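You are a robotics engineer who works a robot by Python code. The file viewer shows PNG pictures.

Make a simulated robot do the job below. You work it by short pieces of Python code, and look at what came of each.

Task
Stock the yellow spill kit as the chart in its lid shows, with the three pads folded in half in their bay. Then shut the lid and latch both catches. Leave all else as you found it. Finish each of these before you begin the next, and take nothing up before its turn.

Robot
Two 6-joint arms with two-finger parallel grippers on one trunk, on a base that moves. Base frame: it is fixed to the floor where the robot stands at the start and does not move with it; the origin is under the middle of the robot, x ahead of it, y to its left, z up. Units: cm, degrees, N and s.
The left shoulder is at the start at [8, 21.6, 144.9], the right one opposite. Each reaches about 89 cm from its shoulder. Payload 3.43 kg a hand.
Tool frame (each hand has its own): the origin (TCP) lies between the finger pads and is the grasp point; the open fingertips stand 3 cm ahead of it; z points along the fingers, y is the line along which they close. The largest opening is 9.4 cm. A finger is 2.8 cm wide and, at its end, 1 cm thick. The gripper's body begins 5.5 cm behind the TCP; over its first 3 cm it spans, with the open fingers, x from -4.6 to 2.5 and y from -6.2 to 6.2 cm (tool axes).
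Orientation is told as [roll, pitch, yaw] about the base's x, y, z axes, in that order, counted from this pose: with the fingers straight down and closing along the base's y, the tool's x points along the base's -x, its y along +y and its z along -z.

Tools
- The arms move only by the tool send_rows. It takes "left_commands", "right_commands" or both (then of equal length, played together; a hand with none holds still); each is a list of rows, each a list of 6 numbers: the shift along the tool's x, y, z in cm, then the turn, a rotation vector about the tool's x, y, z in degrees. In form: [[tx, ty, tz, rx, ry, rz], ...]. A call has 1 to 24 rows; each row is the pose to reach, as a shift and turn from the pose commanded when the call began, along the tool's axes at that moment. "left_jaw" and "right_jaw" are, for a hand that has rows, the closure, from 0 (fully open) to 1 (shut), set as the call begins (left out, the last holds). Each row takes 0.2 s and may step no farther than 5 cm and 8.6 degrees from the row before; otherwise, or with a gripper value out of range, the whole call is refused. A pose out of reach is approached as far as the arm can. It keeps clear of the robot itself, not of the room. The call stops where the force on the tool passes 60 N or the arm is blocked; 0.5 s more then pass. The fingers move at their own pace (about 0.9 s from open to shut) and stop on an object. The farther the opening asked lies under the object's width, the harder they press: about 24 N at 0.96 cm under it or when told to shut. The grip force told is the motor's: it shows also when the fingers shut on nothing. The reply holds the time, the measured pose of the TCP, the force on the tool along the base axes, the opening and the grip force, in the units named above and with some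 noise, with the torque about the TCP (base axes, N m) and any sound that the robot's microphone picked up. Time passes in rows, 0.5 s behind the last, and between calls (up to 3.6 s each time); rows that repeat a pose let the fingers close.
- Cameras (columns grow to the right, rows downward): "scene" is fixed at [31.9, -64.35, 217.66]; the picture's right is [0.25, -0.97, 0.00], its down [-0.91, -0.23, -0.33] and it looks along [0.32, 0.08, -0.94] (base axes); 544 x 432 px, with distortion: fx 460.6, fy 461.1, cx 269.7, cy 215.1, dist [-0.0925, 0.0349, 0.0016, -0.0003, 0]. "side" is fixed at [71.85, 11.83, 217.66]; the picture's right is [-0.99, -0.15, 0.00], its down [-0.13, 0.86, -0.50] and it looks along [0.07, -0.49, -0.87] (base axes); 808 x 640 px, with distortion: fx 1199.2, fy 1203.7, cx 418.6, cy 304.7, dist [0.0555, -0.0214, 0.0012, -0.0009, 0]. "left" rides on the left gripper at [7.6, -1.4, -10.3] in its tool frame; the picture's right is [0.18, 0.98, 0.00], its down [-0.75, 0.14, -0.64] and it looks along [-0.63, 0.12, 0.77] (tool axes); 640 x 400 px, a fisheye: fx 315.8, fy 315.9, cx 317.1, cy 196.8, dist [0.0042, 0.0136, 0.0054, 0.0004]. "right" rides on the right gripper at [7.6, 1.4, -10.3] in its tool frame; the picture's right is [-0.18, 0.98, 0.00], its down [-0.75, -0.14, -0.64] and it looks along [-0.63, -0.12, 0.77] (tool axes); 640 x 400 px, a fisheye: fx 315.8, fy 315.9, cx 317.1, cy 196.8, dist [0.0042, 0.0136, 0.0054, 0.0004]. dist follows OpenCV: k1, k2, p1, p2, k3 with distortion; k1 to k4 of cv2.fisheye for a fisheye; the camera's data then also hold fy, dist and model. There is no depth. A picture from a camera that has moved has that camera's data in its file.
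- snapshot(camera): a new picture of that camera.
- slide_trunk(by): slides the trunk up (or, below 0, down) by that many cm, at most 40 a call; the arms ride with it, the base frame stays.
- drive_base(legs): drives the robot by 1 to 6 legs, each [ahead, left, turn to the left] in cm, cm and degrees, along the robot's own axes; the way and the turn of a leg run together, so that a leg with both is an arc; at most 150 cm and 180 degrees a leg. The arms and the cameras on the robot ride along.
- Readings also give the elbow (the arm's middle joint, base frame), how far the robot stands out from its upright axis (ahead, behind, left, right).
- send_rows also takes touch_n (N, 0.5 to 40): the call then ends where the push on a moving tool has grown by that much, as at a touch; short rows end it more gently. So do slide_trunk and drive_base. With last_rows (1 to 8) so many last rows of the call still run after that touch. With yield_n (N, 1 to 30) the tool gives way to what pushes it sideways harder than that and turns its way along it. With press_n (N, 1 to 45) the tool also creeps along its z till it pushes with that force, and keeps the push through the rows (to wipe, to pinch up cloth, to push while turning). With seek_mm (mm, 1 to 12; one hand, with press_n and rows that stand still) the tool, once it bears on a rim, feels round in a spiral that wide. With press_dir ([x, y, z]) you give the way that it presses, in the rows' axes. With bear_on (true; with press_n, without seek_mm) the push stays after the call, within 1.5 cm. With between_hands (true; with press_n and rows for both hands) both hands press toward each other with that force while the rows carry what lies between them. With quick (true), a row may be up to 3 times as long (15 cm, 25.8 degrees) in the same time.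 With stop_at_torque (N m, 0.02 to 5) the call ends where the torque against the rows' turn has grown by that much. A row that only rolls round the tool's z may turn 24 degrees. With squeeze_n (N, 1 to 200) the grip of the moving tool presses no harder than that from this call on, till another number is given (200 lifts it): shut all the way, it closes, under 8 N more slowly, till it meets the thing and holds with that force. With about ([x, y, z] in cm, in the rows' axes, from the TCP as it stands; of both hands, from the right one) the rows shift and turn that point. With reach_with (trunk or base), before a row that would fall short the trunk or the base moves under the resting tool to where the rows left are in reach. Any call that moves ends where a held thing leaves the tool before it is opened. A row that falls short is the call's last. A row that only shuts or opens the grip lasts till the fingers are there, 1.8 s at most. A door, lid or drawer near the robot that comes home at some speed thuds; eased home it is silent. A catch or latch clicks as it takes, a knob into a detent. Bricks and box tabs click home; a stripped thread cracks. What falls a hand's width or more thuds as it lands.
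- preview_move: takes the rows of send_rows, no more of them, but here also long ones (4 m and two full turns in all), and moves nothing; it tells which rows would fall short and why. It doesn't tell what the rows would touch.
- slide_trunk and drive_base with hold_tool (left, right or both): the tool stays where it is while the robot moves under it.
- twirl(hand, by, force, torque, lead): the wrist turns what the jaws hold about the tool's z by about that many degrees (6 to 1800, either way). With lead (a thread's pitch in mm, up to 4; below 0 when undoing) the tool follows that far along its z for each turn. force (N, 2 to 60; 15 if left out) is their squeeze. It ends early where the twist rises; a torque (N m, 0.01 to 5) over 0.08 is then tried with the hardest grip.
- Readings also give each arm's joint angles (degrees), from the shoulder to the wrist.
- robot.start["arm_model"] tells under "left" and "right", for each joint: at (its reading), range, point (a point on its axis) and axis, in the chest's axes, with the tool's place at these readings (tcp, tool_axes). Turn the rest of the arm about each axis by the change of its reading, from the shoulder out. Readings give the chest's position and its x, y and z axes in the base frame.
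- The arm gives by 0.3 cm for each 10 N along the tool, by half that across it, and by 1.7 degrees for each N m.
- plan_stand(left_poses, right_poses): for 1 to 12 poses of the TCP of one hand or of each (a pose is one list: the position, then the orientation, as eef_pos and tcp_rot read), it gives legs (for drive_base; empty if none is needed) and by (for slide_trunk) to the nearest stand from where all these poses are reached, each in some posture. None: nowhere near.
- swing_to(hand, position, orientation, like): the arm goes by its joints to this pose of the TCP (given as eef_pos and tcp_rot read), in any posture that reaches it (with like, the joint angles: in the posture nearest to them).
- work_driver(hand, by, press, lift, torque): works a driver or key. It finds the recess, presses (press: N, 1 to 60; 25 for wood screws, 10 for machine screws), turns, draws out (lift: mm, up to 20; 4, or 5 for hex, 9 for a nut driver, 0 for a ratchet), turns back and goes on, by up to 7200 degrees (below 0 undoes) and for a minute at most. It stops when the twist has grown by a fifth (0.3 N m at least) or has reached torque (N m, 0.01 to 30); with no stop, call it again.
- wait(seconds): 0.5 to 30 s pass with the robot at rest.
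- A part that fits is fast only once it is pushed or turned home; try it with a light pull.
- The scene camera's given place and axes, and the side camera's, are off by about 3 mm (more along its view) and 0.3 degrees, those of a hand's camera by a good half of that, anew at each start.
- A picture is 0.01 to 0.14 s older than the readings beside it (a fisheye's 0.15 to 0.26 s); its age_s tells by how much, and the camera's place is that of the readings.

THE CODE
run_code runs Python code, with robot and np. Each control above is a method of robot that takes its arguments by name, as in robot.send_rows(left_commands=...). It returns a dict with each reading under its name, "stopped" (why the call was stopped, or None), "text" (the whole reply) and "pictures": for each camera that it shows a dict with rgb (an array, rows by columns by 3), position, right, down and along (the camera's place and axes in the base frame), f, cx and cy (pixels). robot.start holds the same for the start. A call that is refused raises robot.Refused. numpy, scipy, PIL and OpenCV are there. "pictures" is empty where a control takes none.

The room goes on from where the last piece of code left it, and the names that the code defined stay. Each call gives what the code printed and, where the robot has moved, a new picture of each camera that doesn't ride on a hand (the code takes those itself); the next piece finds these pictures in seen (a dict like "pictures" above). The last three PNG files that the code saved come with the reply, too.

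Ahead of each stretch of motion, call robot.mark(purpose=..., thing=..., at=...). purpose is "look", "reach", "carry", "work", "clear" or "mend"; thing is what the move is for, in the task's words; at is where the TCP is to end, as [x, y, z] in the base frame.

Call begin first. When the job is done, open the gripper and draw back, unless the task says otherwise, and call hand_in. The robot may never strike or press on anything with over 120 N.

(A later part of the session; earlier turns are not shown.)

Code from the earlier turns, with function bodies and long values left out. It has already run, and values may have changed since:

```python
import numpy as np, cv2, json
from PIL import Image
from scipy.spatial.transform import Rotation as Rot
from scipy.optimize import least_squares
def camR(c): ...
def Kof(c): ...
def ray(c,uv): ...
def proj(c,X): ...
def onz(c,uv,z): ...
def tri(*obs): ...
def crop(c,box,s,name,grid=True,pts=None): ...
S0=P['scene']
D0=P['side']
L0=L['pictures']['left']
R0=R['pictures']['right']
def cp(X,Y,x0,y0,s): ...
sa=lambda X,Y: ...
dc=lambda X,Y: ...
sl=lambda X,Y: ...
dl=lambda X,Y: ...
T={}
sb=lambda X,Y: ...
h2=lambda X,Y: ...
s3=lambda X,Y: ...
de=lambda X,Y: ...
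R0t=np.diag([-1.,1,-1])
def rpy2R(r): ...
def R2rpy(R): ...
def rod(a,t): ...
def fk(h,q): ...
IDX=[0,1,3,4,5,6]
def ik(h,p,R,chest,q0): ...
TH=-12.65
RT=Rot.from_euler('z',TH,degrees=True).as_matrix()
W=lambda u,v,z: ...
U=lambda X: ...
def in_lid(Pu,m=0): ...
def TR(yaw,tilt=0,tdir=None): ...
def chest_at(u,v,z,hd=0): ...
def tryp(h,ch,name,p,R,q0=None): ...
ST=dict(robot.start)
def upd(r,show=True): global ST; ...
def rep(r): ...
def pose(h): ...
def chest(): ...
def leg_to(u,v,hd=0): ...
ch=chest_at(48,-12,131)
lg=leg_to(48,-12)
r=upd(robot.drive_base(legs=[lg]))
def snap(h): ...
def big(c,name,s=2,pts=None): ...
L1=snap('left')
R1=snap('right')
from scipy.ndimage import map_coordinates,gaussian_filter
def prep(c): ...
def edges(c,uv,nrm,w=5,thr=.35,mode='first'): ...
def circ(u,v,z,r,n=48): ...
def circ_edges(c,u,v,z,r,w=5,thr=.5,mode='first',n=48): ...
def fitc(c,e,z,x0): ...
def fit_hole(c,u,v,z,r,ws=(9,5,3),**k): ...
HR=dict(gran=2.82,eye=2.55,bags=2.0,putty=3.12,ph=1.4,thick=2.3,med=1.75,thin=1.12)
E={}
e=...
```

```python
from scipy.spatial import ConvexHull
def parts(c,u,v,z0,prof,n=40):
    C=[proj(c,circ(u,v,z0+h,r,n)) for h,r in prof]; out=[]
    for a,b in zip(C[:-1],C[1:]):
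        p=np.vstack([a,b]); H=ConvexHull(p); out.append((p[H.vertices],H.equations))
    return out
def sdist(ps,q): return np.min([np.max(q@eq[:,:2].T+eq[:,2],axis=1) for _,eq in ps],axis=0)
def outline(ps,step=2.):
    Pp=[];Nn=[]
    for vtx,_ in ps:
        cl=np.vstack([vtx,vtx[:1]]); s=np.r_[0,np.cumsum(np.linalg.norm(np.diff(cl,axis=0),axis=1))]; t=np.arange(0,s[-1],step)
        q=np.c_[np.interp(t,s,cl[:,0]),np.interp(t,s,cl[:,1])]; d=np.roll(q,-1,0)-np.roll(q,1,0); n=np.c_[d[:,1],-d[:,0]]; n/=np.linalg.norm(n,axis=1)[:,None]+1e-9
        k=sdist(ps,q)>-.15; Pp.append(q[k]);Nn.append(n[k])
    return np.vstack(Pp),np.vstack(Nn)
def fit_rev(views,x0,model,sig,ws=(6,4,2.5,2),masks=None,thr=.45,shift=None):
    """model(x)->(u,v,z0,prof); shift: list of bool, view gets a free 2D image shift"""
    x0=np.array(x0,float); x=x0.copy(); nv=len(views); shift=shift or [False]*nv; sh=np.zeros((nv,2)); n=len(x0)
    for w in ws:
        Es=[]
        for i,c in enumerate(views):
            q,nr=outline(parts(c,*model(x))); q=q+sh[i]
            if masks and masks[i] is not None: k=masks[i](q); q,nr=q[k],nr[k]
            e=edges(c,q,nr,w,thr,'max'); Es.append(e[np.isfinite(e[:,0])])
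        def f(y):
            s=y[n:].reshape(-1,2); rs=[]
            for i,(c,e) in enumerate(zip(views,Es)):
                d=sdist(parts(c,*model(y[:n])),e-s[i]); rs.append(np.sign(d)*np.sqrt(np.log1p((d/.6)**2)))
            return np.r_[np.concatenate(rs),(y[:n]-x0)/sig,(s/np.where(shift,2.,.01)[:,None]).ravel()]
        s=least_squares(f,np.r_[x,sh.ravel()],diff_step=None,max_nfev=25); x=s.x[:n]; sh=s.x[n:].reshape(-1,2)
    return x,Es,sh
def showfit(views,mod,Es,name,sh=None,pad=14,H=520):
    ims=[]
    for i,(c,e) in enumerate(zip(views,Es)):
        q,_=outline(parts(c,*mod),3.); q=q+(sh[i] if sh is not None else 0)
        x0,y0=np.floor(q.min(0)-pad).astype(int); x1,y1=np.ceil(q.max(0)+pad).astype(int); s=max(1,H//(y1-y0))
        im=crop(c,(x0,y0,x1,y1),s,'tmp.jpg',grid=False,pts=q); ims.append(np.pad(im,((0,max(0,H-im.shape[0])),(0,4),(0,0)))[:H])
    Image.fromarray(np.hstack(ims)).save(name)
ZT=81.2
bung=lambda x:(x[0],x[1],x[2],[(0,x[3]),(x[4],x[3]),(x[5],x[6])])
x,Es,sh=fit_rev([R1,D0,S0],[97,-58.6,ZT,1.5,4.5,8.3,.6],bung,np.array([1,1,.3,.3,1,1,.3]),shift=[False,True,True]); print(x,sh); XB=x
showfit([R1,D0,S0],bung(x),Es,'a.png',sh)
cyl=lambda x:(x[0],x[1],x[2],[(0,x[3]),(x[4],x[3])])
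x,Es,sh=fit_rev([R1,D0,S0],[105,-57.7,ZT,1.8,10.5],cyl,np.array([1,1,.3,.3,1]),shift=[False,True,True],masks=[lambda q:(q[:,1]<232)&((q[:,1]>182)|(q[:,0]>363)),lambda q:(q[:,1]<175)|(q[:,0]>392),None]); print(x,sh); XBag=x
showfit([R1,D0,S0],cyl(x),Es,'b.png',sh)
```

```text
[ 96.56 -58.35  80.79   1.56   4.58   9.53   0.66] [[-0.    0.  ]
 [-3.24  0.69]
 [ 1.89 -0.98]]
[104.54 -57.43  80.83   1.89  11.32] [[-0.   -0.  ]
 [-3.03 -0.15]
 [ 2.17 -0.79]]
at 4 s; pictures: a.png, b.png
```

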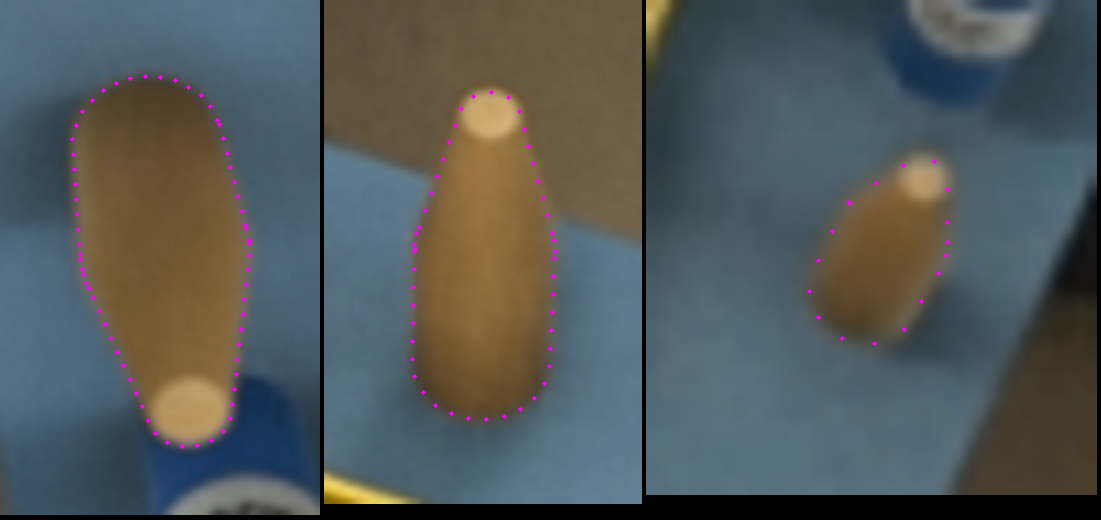

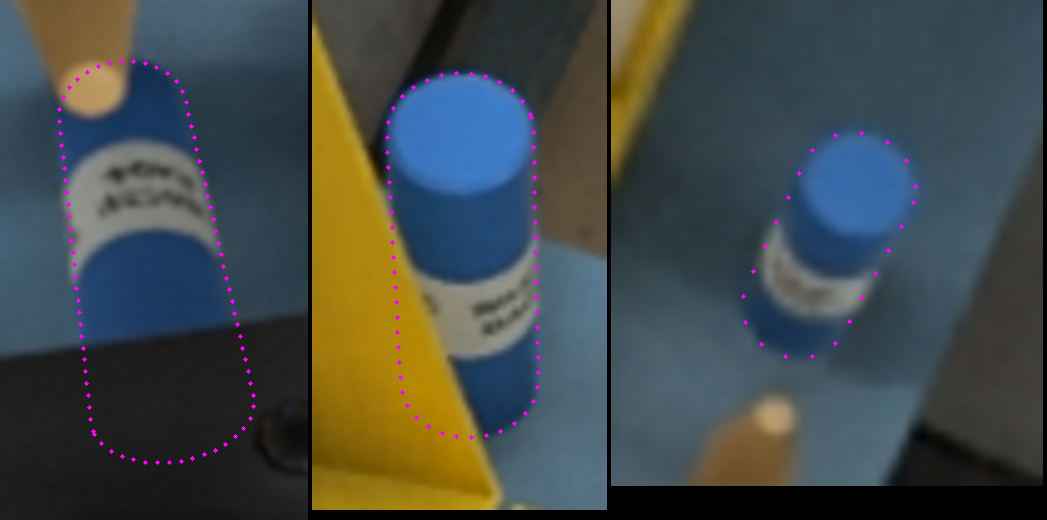

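```python
from scipy.spatial.transform import Slerp
def ang(A,B): return np.degrees(np.linalg.norm(Rot.from_matrix(A.T@B).as_rotvec()))
def dense(p0,Ra,wps,blend=5.):
    """wps: list of (uvz, R or None). corner-rounded dense path"""
    Ps=[np.array(p0)]+[W(*w[0]) for w in wps]; Rs=[Ra]
    for w in wps: Rs.append(w[1] if w[1] is not None else Rs[-1])
    seg=[max(np.linalg.norm(Ps[i+1]-Ps[i]),ang(Rs[i],Rs[i+1])*.55,1e-3) for i in range(len(wps))]; s=np.r_[0,np.cumsum(seg)]
    sl=Slerp(s,Rot.from_matrix(np.array(Rs))); t=np.linspace(0,s[-1],max(20,int(s[-1]*5)))
    lin=lambda t:np.stack([np.interp(t,s,np.array(Ps)[:,k]) for k in range(3)],-1)
    X=lin(t)
    for i in range(1,len(wps)):
        b=min(blend,seg[i-1]*.5,seg[i]*.5); m=np.abs(t-s[i])<b; f=((t[m]-s[i]+b)/(2*b))[:,None]
        X[m]=(1-f)**2*lin(s[i]-b)+2*f*(1-f)*Ps[i]+f**2*lin(s[i]+b)
    return X,sl(t).as_matrix()
def timed(X,Rs,step=4.5,n=None,ease=True):
    d=np.array([max(np.linalg.norm(X[i+1]-X[i])/step,ang(Rs[i],Rs[i+1])/7.8,1e-6) for i in range(len(X)-1)]); s=np.r_[0,np.cumsum(d)]
    def prof(n): 
        w=np.ones(n)
        if ease and n>2: w[0]=.55; w[-1]=.4
        if ease and n>5: w[1]=.9; w[-2]=.75
        return w
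    if n is None:
        n=1
        while prof(n).sum()<s[-1]: n+=1
    t=np.cumsum(prof(n)); t=np.minimum(t/t[-1]*s[-1],s[-1])
    return np.stack([np.interp(t,s,X[:,k]) for k in range(3)],-1),Slerp(s,Rot.from_matrix(Rs))(t).as_matrix()
def rows_of(p0,Ra,X,Rs): return [[float(a) for a in np.r_[Ra.T@(x-p0),Rot.from_matrix(Ra.T@R).as_rotvec(degrees=True)]] for x,R in zip(X,Rs)]
def boxpts(lo,hi,st=1.):
    g=np.stack(np.meshgrid(*[np.linspace(a,b,max(2,int((b-a)/st)+1)) for a,b in zip(lo,hi)],indexing='ij'),-1).reshape(-1,3)
    return g[(np.isclose(g,lo)|np.isclose(g,hi)).any(1)]
def grip_pts(h,w):
    s=-1 if h=='left' else 1; o=w/2
    F=np.vstack([boxpts((-1.4,o,0),(1.4,o+1,3),.7),boxpts((-1.4,o,-5.5),(1.4,o+1.5,0),.7)]); F=np.vstack([F,F*[1,-1,1]])
    return dict(fing=F,body=np.vstack([boxpts((-4.6,-6.2,-8.5),(2.5,6.2,-5.5)),boxpts((-4.6,-6,-14),(3.5,6,-8.5))]),cam=boxpts((5.8,s*1.4-1.8,-13),(9.8,s*1.4+1.8,-8.8)))
def sdbox(Q,lo,hi):
    d=np.maximum(np.array(lo)-Q,Q-np.array(hi)); return np.linalg.norm(np.maximum(d,0),axis=1)+np.minimum(d.max(1),0)
def sdcyl(Q,u,v,r,top):
    d=np.c_[np.hypot(Q[:,0]-u,Q[:,1]-v)-r,Q[:,2]-top]; return np.linalg.norm(np.maximum(d,0),axis=1)+np.minimum(d.max(1),0)
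ITEMS=dict(med=(96.6,-58.4,1.6,90.3),bags=(104.6,-57.4,1.9,92.2),gran=(114,26,2.7,92.5),eye=(101,11,2.4,92.3),tape=(100.6,22,2.7,86.5),putty=(110.3,-4,3,86.5),ph=(122.7,-.6,1.3,89),thin=(120.4,6.2,1,89),peg=(84.2,-35.5,1.2,87.8))
LID=dict(o=np.array([100.7,87.3]),a=np.radians(14.1))
def env(Q,skip=()):
    o={'table':sdbox(Q,(60.7,-63.5,77),(130.5,71,81.1)),'wall':133-Q[:,0],'foam':sdbox(Q,(68,-50,80),(100.5,-21,83.6))}
    o['kit']=np.min([sdbox(Q,(67.7,-50.3,80),(68.4,-2.4,87.4)),sdbox(Q,(100,-50.3,80),(100.8,-2.4,87.4)),sdbox(Q,(67.7,-50.3,80),(100.8,-49.6,87.4)),sdbox(Q,(67.7,-3.1,80),(100.8,-2.4,87.4)),sdbox(Q,(68,-21.5,80),(100.8,-20.9,86.8))],0)
    d=Q[:,[0,2]]-LID['o']; a=LID['a']; Ql=np.c_[d[:,0]*np.sin(a)+d[:,1]*np.cos(a),Q[:,1],d[:,0]*np.cos(a)-d[:,1]*np.sin(a)]
    o['lid']=np.minimum(np.maximum(sdbox(Ql,(0,-50.3,0),(33.2,-2.4,6)),-sdbox(Ql,(.5,-49.8,-20),(32.7,-2.9,5.5))),sdbox(Ql,(33,-33,3),(37,-19.5,5)))
    for k,c in ITEMS.items(): o[k]=sdcyl(Q,*c)
    return {k:v for k,v in o.items() if k not in skip}
def check(h,X,Rs,w=None,skip=(),ch=None,q0=None,held=None,lim=2.5,verbose=True):
    w=ST[h+'_grip_width'] if w is None else w; G=grip_pts(h,w); ch=ch or chest(); q=ST[h+'_joint angles'] if q0 is None else q0
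    if held is not None: G['held']=held
    res={};emax=0;qs=[]
    for i,(x,R) in enumerate(zip(X,Rs)):
        q,e,pts=ik(h,x,R,ch,q); emax=max(emax,e); qs.append(q); t=np.linspace(0,1,12)[:,None]
        items=[(k,U(x+g@R.T),0) for k,g in G.items()]+[('fore',U(pts[3]+t*(pts[5]-pts[3])),5.),('wrist',U(pts[5]+t*(x-14*R[:,2]-pts[5])),5.2),('elbow',U(pts[1]+t*(pts[3]-pts[1])),6.5)]
        for k,Q,r in items:
            for o,d in env(Q,skip).items():
                m=d.min()-r
                if m<res.get((k,o),(lim,))[0]: res[k,o]=(round(float(m),1),i)
    qs=np.array(qs)
    if verbose: print(f'check {h} n={len(X)} ikerr {emax:.2f} qend',np.round(qs[-1][IDX]),'maxdq',np.round(np.abs(np.diff(qs,axis=0)).max(),0) if len(qs)>1 else 0,{f'{a}-{b}':v for (a,b),v in res.items()})
    return emax,res,qs
def jaw(w): return float(np.clip(1-w/9.4,0,1))
def plan(h,wps,step=4.5,blend=5.,n=None,ease=True,start=None):
    p0,Ra=start or pose(h); return timed(*dense(p0,Ra,wps,blend),step,n,ease)
def run(h,X,Rs,w=None,show=True,**k):
    i=0
    while i<len(X):
        m=len(X)-i; m=m if m<=24 else int(np.ceil(m/np.ceil(m/24)))
        p0,Ra=pose(h) if i==0 else (X[i-1],Rs[i-1]); a={h+'_commands':rows_of(p0,Ra,X[i:i+m],Rs[i:i+m])}
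        if w is not None: a[h+'_jaw']=jaw(w)
        r=upd(robot.send_rows(**a,**k),False); i+=m
        if r['stopped']: break
    if show: rep1(r,h)
    return r
def rep1(r,h): rep({k:v for k,v in r.items() if not k.startswith('right' if h=='left' else 'left')})
def go(h,wps,w=None,step=4.5,blend=5.,n=None,ease=True,**k): return run(h,*plan(h,wps,step,blend,n,ease),w=w,**k)
def mark(p,t,uvz): robot.mark(purpose=p,thing=t,at=[round(float(a),1) for a in W(*uvz)])
wp=[((96.5,-58.35,95),TR(0))]
check('right',*plan('right',wp),w=6)
mark('reach','medium bung',(96.5,-58.35,87))
r=go('right',wp,w=6); print(r['text'])
R2=snap('right'); big(R2,'r.png')
```

```text
check right n=2 ikerr 0.00 qend [  33.   19.   84.    0. -103.  -32.] maxdq 9.0 {'fing-med': (2.2, 1)}
t=5.7 stop=None
 r uvz=[ 96.4  -58.3   94.98] rot=[0.0, 0.0, -12.6] F=[-0.15 -0.24 -0.4 ] w=6.0 g=0.0 q=[32.6, 19.1, 0.0, 84.1, 0.1, -103.2, -32.2]
  > right joints allow a turn about the tool's z of: [200.0, -140.0]
clock: 5.7
left_eef_pos: [88.27, -36.59, 100.56]
left_tcp_rot: [0.0, 0.0, -12.2]
left_wrist_force: [0.3, -0.2, 0.9]
left_wrist_torque: [-0.01, 0.04, -0.08]
left_grip_width: 9.4
left_gripper_force: 0.1
left_joint angles: [-35.1, 19.4, 0.0, 93.9, 0.0, -113.4, 35.1]
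left_elbow: [67.5, -14.1, 111.9]
right_eef_pos: [81.29, -78.0, 94.98]
right_tcp_rot: [0.0, 0.0, -12.6]
right_wrist_force: [-0.2, -0.2, -0.4]
right_wrist_torque: [-0.15, -0.26, -0.06]
right_grip_width: 6.0
right_gripper_force: 0.0
right_joint angles: [32.6, 19.1, 0.0, 84.1, 0.1, -103.2, -32.2]
right_elbow: [58.7, -55.6, 111.8]
right joints allow a turn about the tool's z of: [200.0, -140.0]
trunk travel left (down, up): [-78.0, 6.0]
robot x, y, heading: [44.7, -21.73, -12.2]
stands out: [53.0, 39.0, 36.0, 52.0]
chest position: [44.58, -22.05, 144.85]
chest axes: [[0.9773, -0.2117, -0.0002], [0.2117, 0.9773, 0.0], [0.0002, -0.0001, 1.0]]
at 6 s; pictures: scene, side, r.png
```

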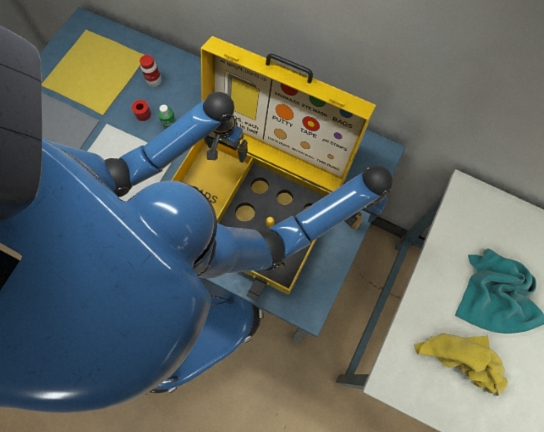

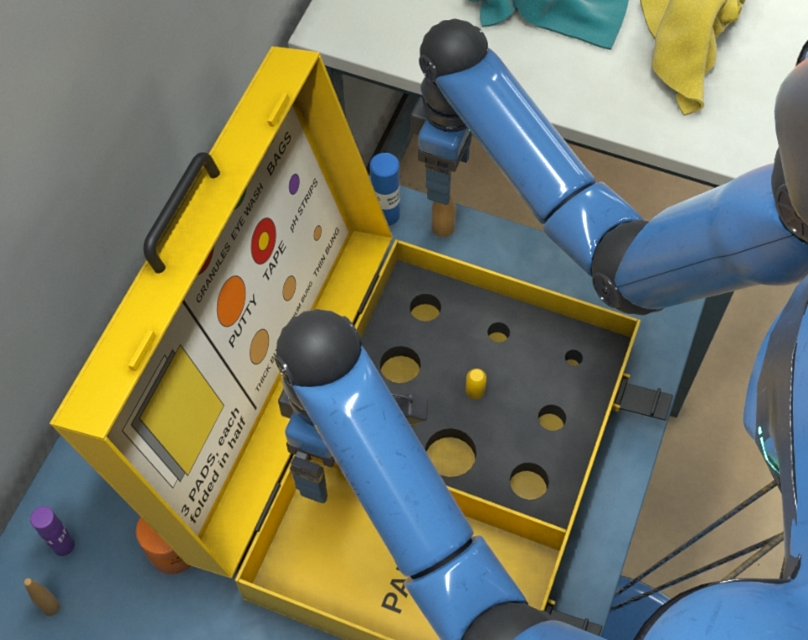

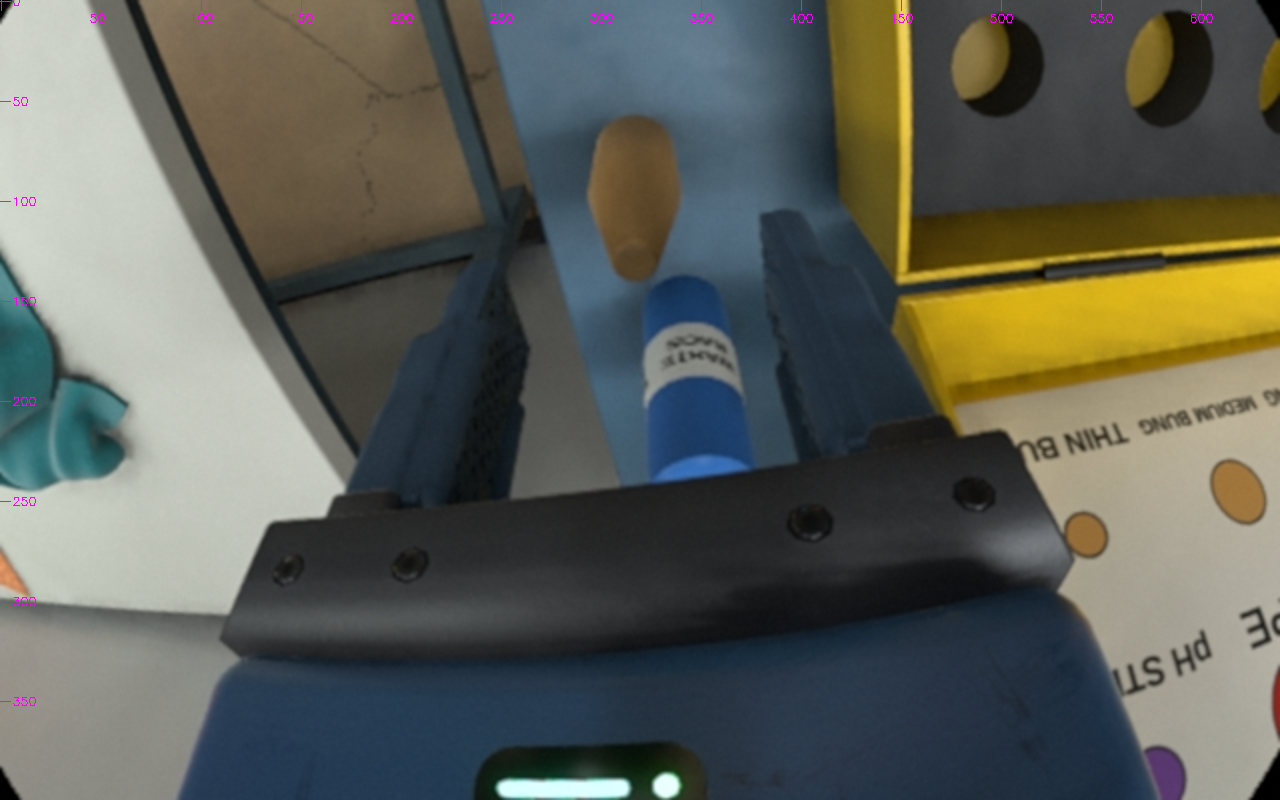

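```python
x,Es,sh=fit_rev([R1,R2,D0],XB,bung,np.array([1,1,.5,.3,1,1,.3]),shift=[False,False,True]); print(x,sh); XB=x
showfit([R1,R2,D0],bung(x),Es,'a.png',sh)
for k in('bags','eye'):
    p=U(T[k]); x,m,e=fit_hole(R2,94.1,p[1]+.2,83.4,HR[k]); E[k,'R2']=e
    for z in (83.0,83.4,83.8): print(k,z,fitc(R2,e,z,x)[0],fitc(R1,E[k,'R'],z,x)[0],fitc(L1,E[k,'L'],z,x)[0])
def intool(c,h,uv,axis,val,ps=None):
    p,R=ps or pose(h); o=R.T@(c['position']-p); d=R.T@ray(c,uv); return o+d*(val-o[axis])/d[axis]
crop(R2,(200,90,460,260),5,'b.png')
for uv in [(380,107),(381,160),(386,180),(398,228)]: print(intool(R2,'right',uv,1,3.0))
for uv in [(251,130),(263,172),(259,205),(256,248),(232,190),(220,250)]: print(intool(R2,'right',uv,1,-3.0))
```

```text
[ 96.72 -58.32  80.42   1.58   4.64   9.67   0.65] [[-0.    0.  ]
 [ 0.   -0.  ]
 [-1.97 -0.56]]
bags 83.0 [ 93.95 -43.99   2.02] [ 94.05 -43.99   2.01] [ 94.05 -44.92   2.02]
bags 83.4 [ 93.86 -44.22   1.98] [ 93.87 -44.21   1.98] [ 93.95 -44.54   1.99]
bags 83.8 [ 93.76 -44.46   1.95] [ 93.69 -44.42   1.95] [ 93.84 -44.15   1.96]
eye 83.0 [ 93.93 -35.13   2.56] [ 94.04 -35.08   2.56] [ 94.09 -36.02   2.59]
eye 83.4 [ 93.84 -35.52   2.52] [ 93.86 -35.43   2.52] [ 93.98 -35.75   2.55]
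eye 83.8 [ 93.75 -35.91   2.47] [ 93.69 -35.77   2.49] [ 93.88 -35.49   2.51]
[2.42 3.   0.9 ]
[-0.89  3.    2.12]
[-1.1   3.    0.82]
[-1.32  3.   -1.95]
[ 1.17 -3.    3.44]
[-1.17 -3.    3.08]
[-1.52 -3.    0.87]
[-2.05 -3.   -1.37]
[ 1.03 -3.   -1.12]
[ 0.68 -3.   -3.8 ]
at 6 s; pictures: a.png, b.png
```

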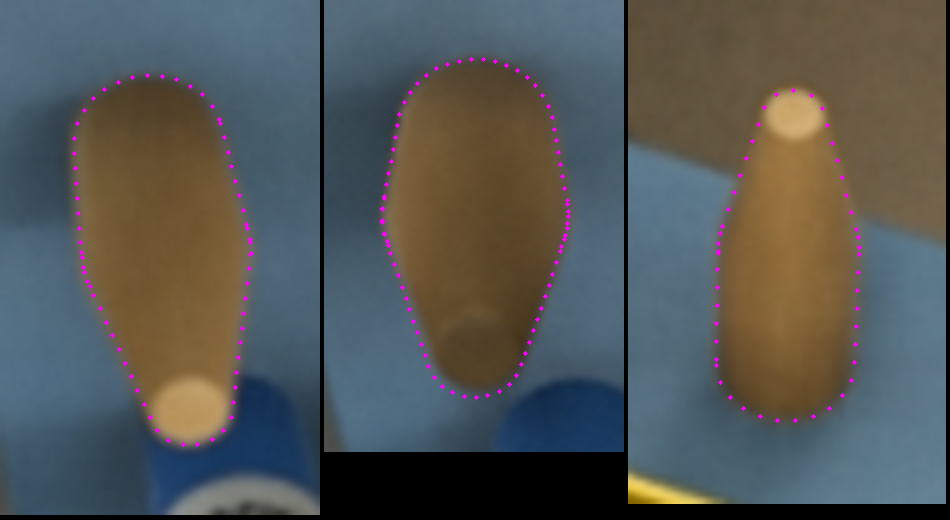

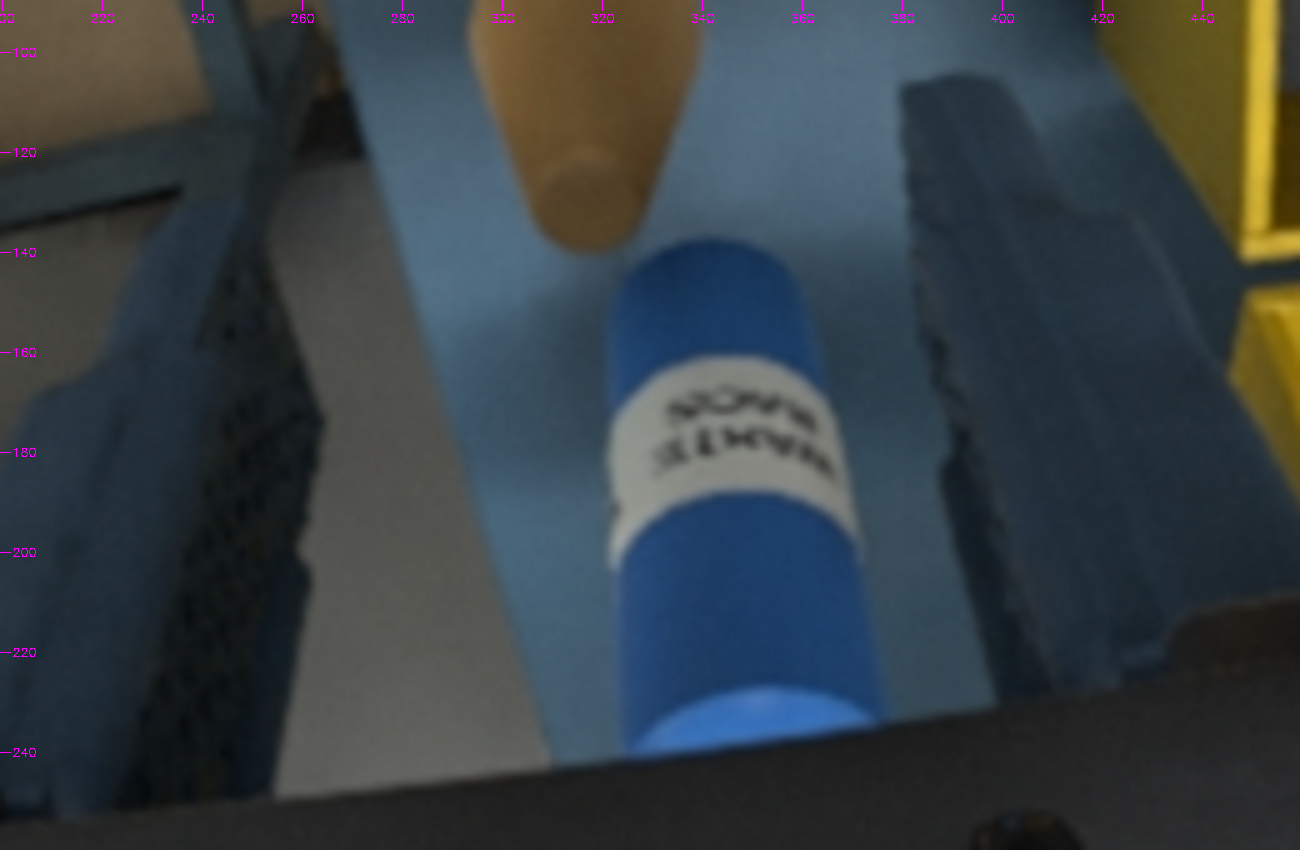

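```python
def shut(h,w=0,n=1,**k):
    r=upd(robot.send_rows(**{h+'_commands':[[0]*6]*n,h+'_jaw':jaw(w)},**k),False); rep1(r,h); return r
wp=[((96.65,-58.32,86.3),TR(0))]
X,Rs=plan('right',wp,step=3.5); check('right',X,Rs,w=6)
r=run('right',X,Rs)
r=shut('right',0)
R3=snap('right'); PR3=pose('right'); big(R3,'r.png')
```

```text
check right n=4 ikerr 0.00 qend [ 32.  20.  67.   0. -87. -32.] maxdq 6.0 {'fing-med': (1.3, 0), 'body-lid': (1.9, 3), 'body-bags': (1.5, 3), 'fing-table': (2.2, 3), 'body-med': (1.5, 3)}
t=6.9 stop=None
 r uvz=[ 96.74 -58.35  86.34] rot=[0.0, 0.0, -12.6] F=[-0.29 -1.91  0.1 ] w=6.0 g=0.0 q=[32.4, 20.0, 0.0, 67.2, 0.1, -87.2, -32.1]
  > right joints allow a turn about the tool's z of: [200.0, -140.0]
t=8.1 stop=None
 r uvz=[ 96.71 -58.36  86.36] rot=[0.0, 0.0, -12.6] F=[-0.74 -0.37 -0.7 ] w=3.04 g=23.7 q=[32.4, 20.0, 0.0, 67.3, 0.1, -87.3, -32.1]
  > right joints allow a turn about the tool's z of: [200.0, -140.0]
at 8 s; pictures: scene, side, r.png
```

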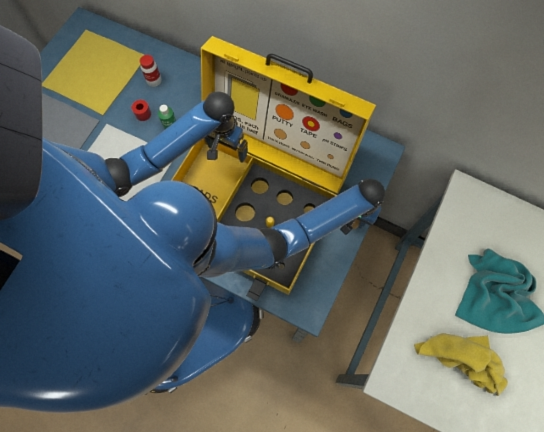

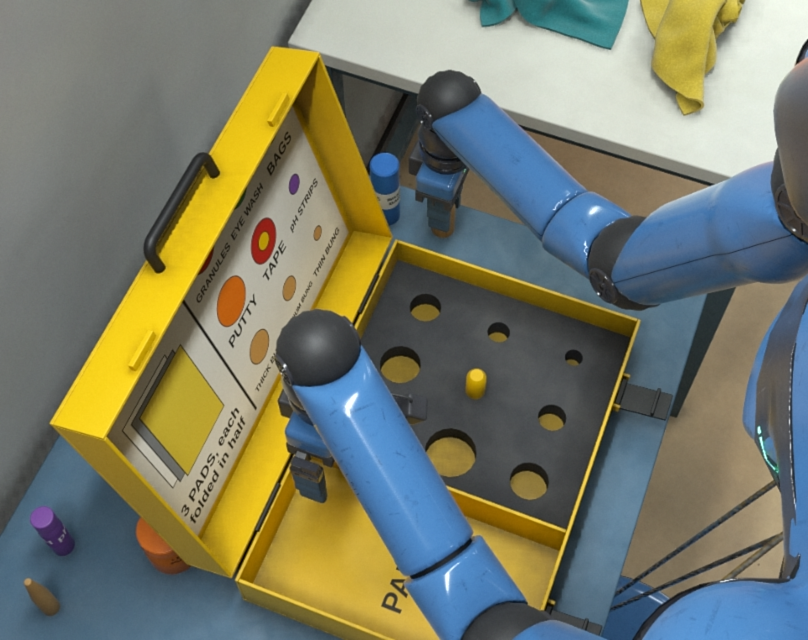

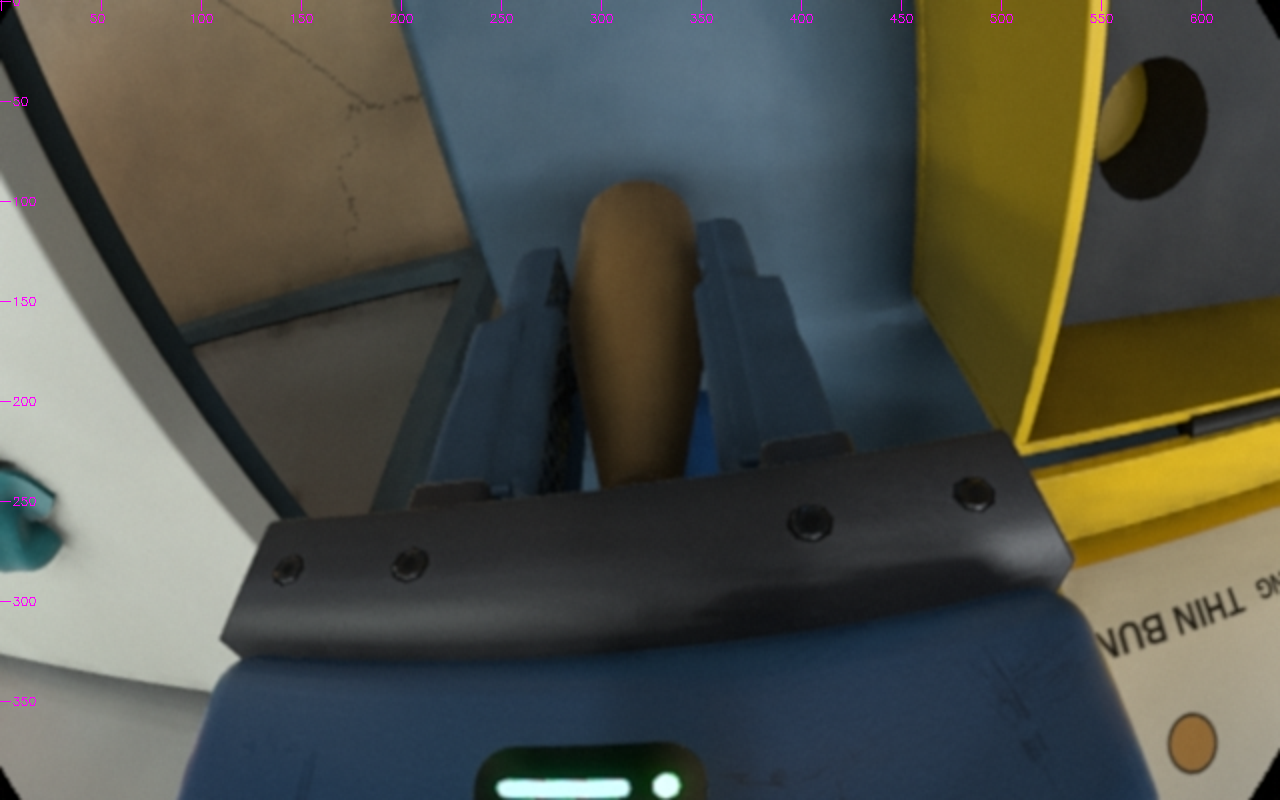

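```python
def heldpts(h,u,v,z0,r,hh,ps=None):
    p,R=ps or pose(h); return (np.vstack([circ(u,v,z0+t,r,12) for t in np.linspace(0,hh,4)])-p)@R
HP=heldpts('right',96.7,-58.35,80.7,1.55,5)
wp=[((96,-58,96),TR(0)),((74.5,-37,95.5),TR(0)),((73.85,-35.5,90.3),TR(0))]
X,Rs=plan('right',wp,blend=4); check('right',X,Rs,held=HP,skip=('med',))
mark('carry','medium bung',(73.85,-35.5,86.7))
r=run('right',X,Rs)
R4=snap('right'); PR4=pose('right'); big(R4,'r.png')
```

```text
check right n=11 ikerr 0.00 qend [  8. -29. 125.   0. -96.  -7.] maxdq 11.0 {'body-lid': (2.2, 0), 'held-table': (2.1, 0), 'held-foam': (1.0, 10)}
t=10.9 stop=None
 r uvz=[ 73.79 -35.49  90.24] rot=[0.0, 0.0, -12.6] F=[-1.18  0.25  1.7 ] w=3.04 g=24.2 q=[7.8, -29.3, 0.0, 124.7, 0.0, -95.4, -7.4]
  > right joints allow a turn about the tool's z of: [180.0, -160.0]
at 11 s; pictures: scene, side, r.png
```

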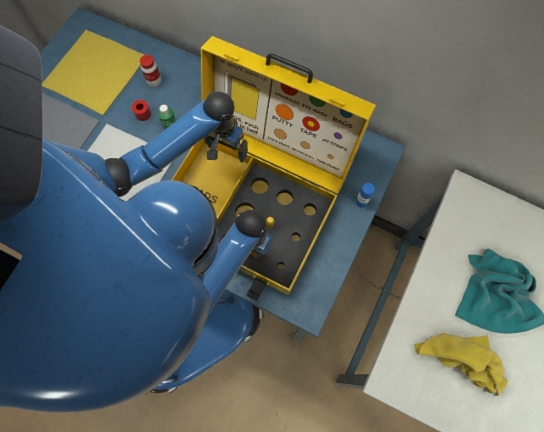

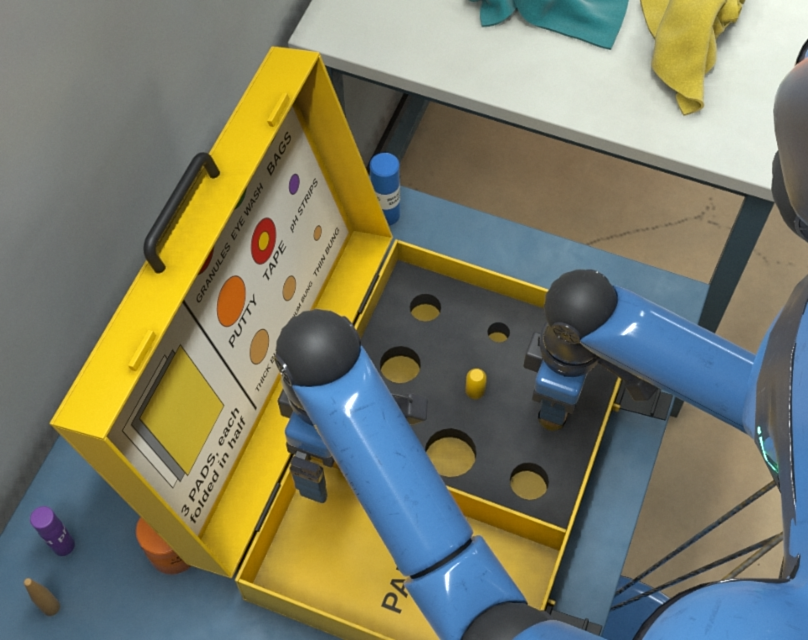

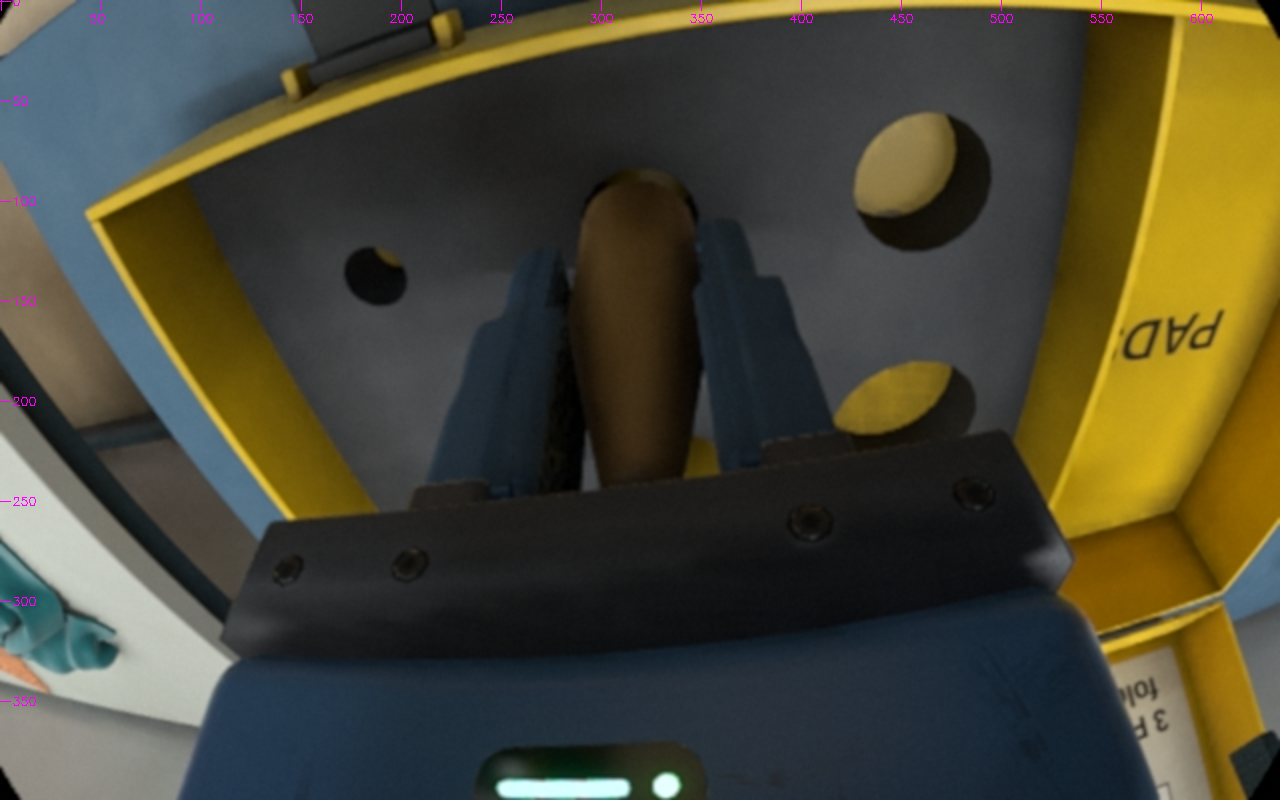

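```python
for k,p in dict(thin=(73.85,-44.3),thick=(73.85,-26.7)).items():
    x,m,e=fit_hole(R4,*p,83.4,HR[k]); E[k,'R4']=e
    for z in (83.2,83.4,83.6): print(k,z,fitc(R4,e,z,x)[0],round(m,3))
x,m,e=fit_hole(R3,93.85,-44.2,83.4,2); e=e[e[:,0]>552]; E['bags','R3']=e
for z in (83.2,83.4,83.6): print('bags',z,fitc(R3,e,z,x)[0])
# hole floor depth from the thick hole
e=circ_edges(R4,73.85,-26.7,80.9,2.3,5,mode='max'); e=e[(e[:,1]>85)&(e[:,0]>440)|(e[:,0]>470)&(e[:,1]>65)]
cen=fitc(R4,E['thick','R4'],83.4,[73.85,-26.7,2.3])[0]
for z in (80.6,80.9,81.2,81.5): print(z,np.median(np.linalg.norm(U(onz(R4,e,z))[:,:2]-cen[:2],axis=1))-cen[2])
for z0 in (80.4,80.7,81.0):
    mod=lambda x:(x[0],x[1],z0,[(0,x[2]),(85.05-z0,x[2])])
    x,Es,sh=fit_rev([R3],[96.7,-58.35,1.55],mod,np.array([1,1,.05]),masks=[lambda q:q[:,1]<125]); print(z0,x,x[:2]-U(PR3[0])[:2])
showfit([R3],mod(x),Es,'a.png')
crop(R4,(270,70,370,140),10,'b.png',pts=proj(R4,circ(73.85,-35.5,83.4,1.73)))
```

```text
thin 83.2 [ 73.9  -44.1    1.09] 0.009
thin 83.4 [ 73.81 -43.98   1.08] 0.009
thin 83.6 [ 73.73 -43.87   1.07] 0.009
thick 83.2 [ 73.84 -26.43   2.31] 0.012
thick 83.4 [ 73.75 -26.52   2.29] 0.012
thick 83.6 [ 73.66 -26.6    2.26] 0.012
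bags 83.2 [ 93.86 -44.04   2.  ]
bags 83.4 [ 93.79 -44.24   1.97]
bags 83.6 [ 93.72 -44.43   1.94]
80.6 0.10730481615047838
80.9 -0.06167479948099297
81.2 -0.24120032937983948
81.5 -0.4108941791578251
80.4 [ 96.61 -58.19   1.57] [-0.09  0.16]
80.7 [ 96.48 -58.17   1.54] [-0.23  0.19]
81.0 [ 96.33 -58.14   1.51] [-0.37  0.22]
at 11 s; pictures: a.png, b.png
```

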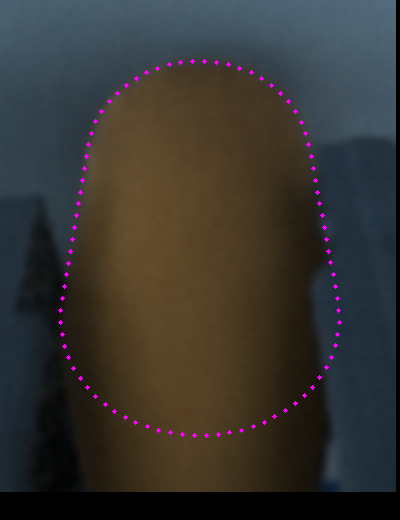

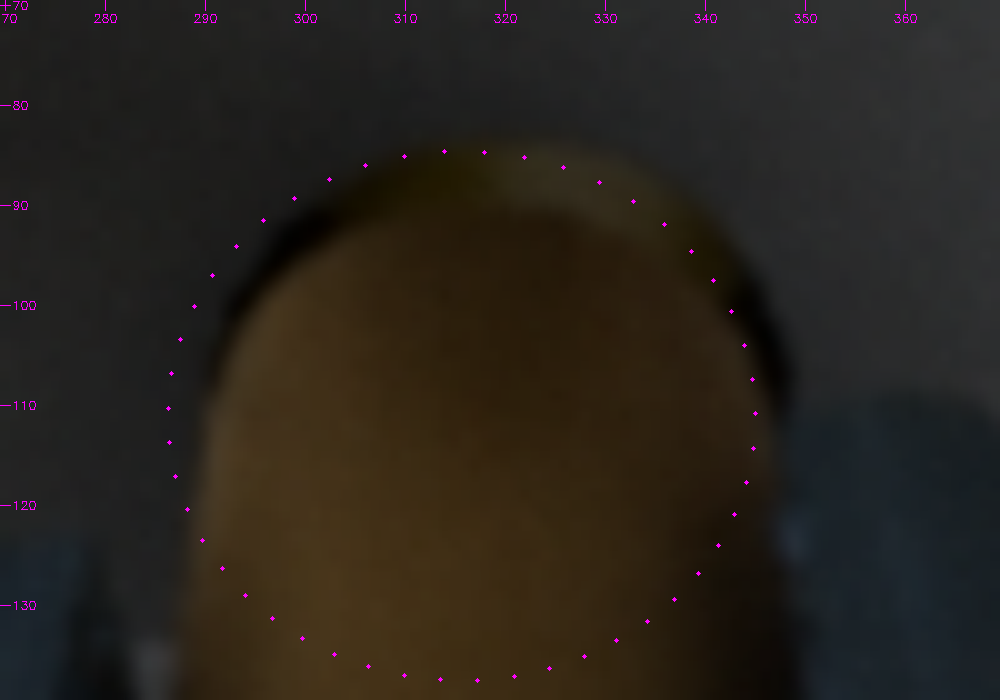

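```python
ZT=80.4; ZF=83.28; ZK=80.7
def insert(h,u,v,zs,R=None,touch=6,**k):
    p,Rc=pose(h); R=Rc if R is None else R
    X=np.array([W(u,v,z) for z in zs]); return run(h,X,np.array([R]*len(X)),touch_n=touch,**k)
r=insert('right',73.93,-35.42,[89.8,89.0,88.0,87.2,86.7],R=TR(0))
R5=snap('right'); big(R5,'r.png')
```

```text
t=13.1 stop=stopped in row 5 (right hand): the force on the tool changed by as much as was asked; the commanded pose now lies on the row's line, as far along as the tool got
 r uvz=[ 73.99 -35.44  86.9 ] rot=[0.0, 0.0, -12.5] F=[-1.97 -1.26  0.1 ] w=3.04 g=23.8 q=[7.5, -28.6, 0.0, 118.3, 0.0, -89.7, -7.2]
  > right joints allow a turn about the tool's z of: [180.0, -160.0]
  > stopped in row 5 (right hand): the force on the tool changed by as much as was asked; the commanded pose now lies on the row's line, as far along as the tool got
at 13 s; pictures: scene, side, r.png
```

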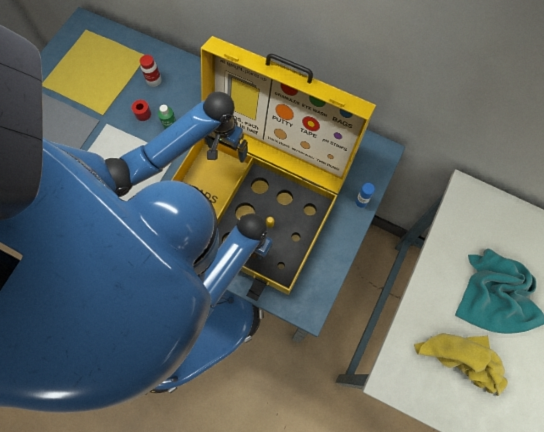

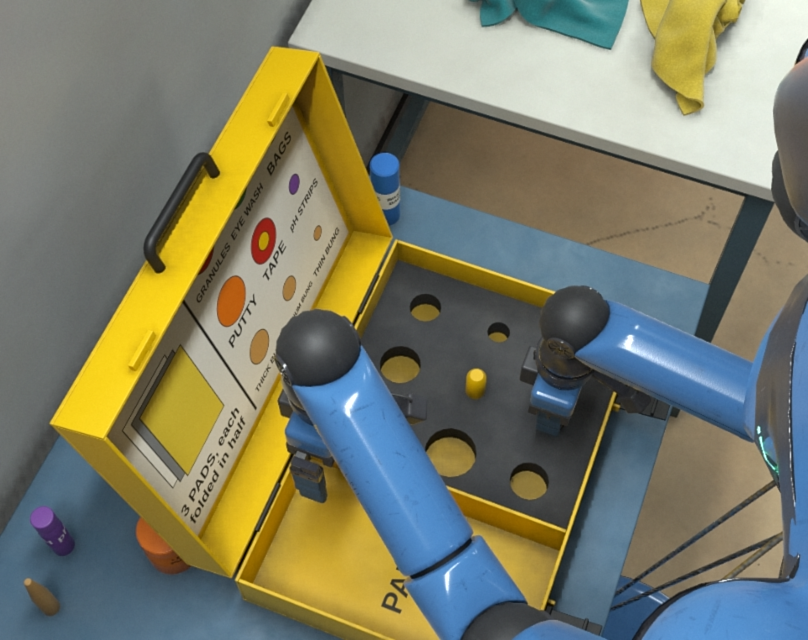

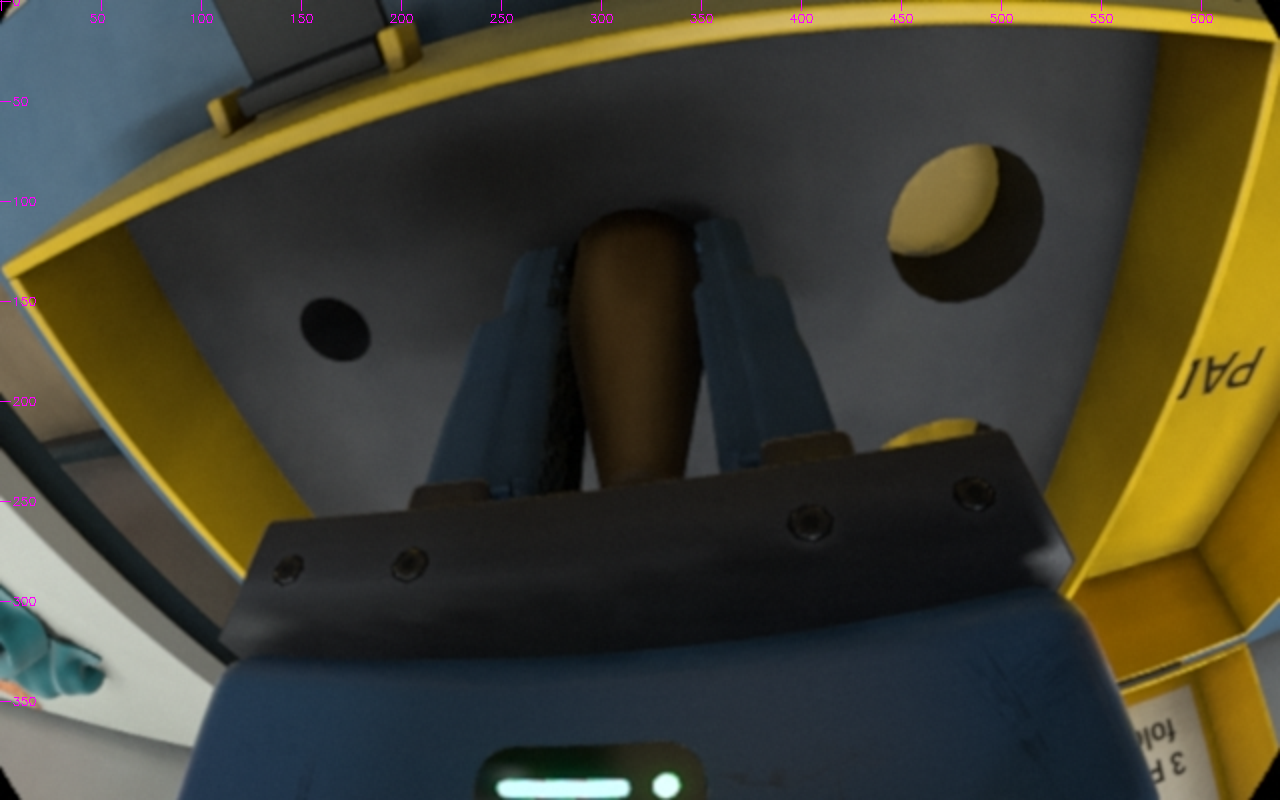

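```python
ITEMS['med']=(73.85,-35.4,1.6,90.4)
RB=TR(0,15)
def back(p,R,d): return tuple(np.array(p)-U(R[:,2])*d)
gB=(104.5,-57.5,88.6)
wp=[((73.95,-35.45,96.5),TR(0,3)),((97,-56.5,97.5),RB),((101.5,-57.5,96),RB)]
X,Rs=plan('right',wp,blend=5); check('right',X,Rs,w=6)
X2,Rs2=plan('right',[(gB,RB)],start=(X[-1],Rs[-1])); check('right',X2,Rs2,w=6)
mark('clear','medium bung',(73.95,-35.45,96))
r=shut('right',6)
mark('reach','bags',gB)
r=run('right',X,Rs)
R6=snap('right'); big(R6,'r.png')
```

```text
check right n=12 ikerr 0.00 qend [ 32.  18.  86.   8. -91. -30.] maxdq 7.0 {'fing-med': (1.3, 1), 'body-lid': (1.0, 11), 'fing-bags': (1.7, 11)}
check right n=2 ikerr 0.00 qend [ 30.  23.  66.   8. -76. -31.] maxdq 11.0 {'fing-bags': (1.0, 0), 'body-lid': (1.0, 0), 'body-bags': (1.6, 1)}
t=14.1 stop=None
 r uvz=[ 74.1  -35.39  86.87] rot=[0.0, 0.0, -12.6] F=[ 0.11  0.43 -2.5 ] w=5.96 g=0.0 q=[7.3, -28.5, 0.0, 118.2, 0.0, -89.7, -7.0]
  > right joints allow a turn about the tool's z of: [180.0, -160.0]
t=17.0 stop=None
 r uvz=[101.44 -57.56  96.05] rot=[0.0, -15.1, -12.9] F=[ 1.61 -0.77 -1.  ] w=5.96 g=0.2 q=[31.9, 18.1, 0.0, 86.3, 7.8, -91.4, -30.2]
  > right joints allow a turn about the tool's z of: [200.0, -140.0]
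at 17 s; pictures: scene, side, r.png
```

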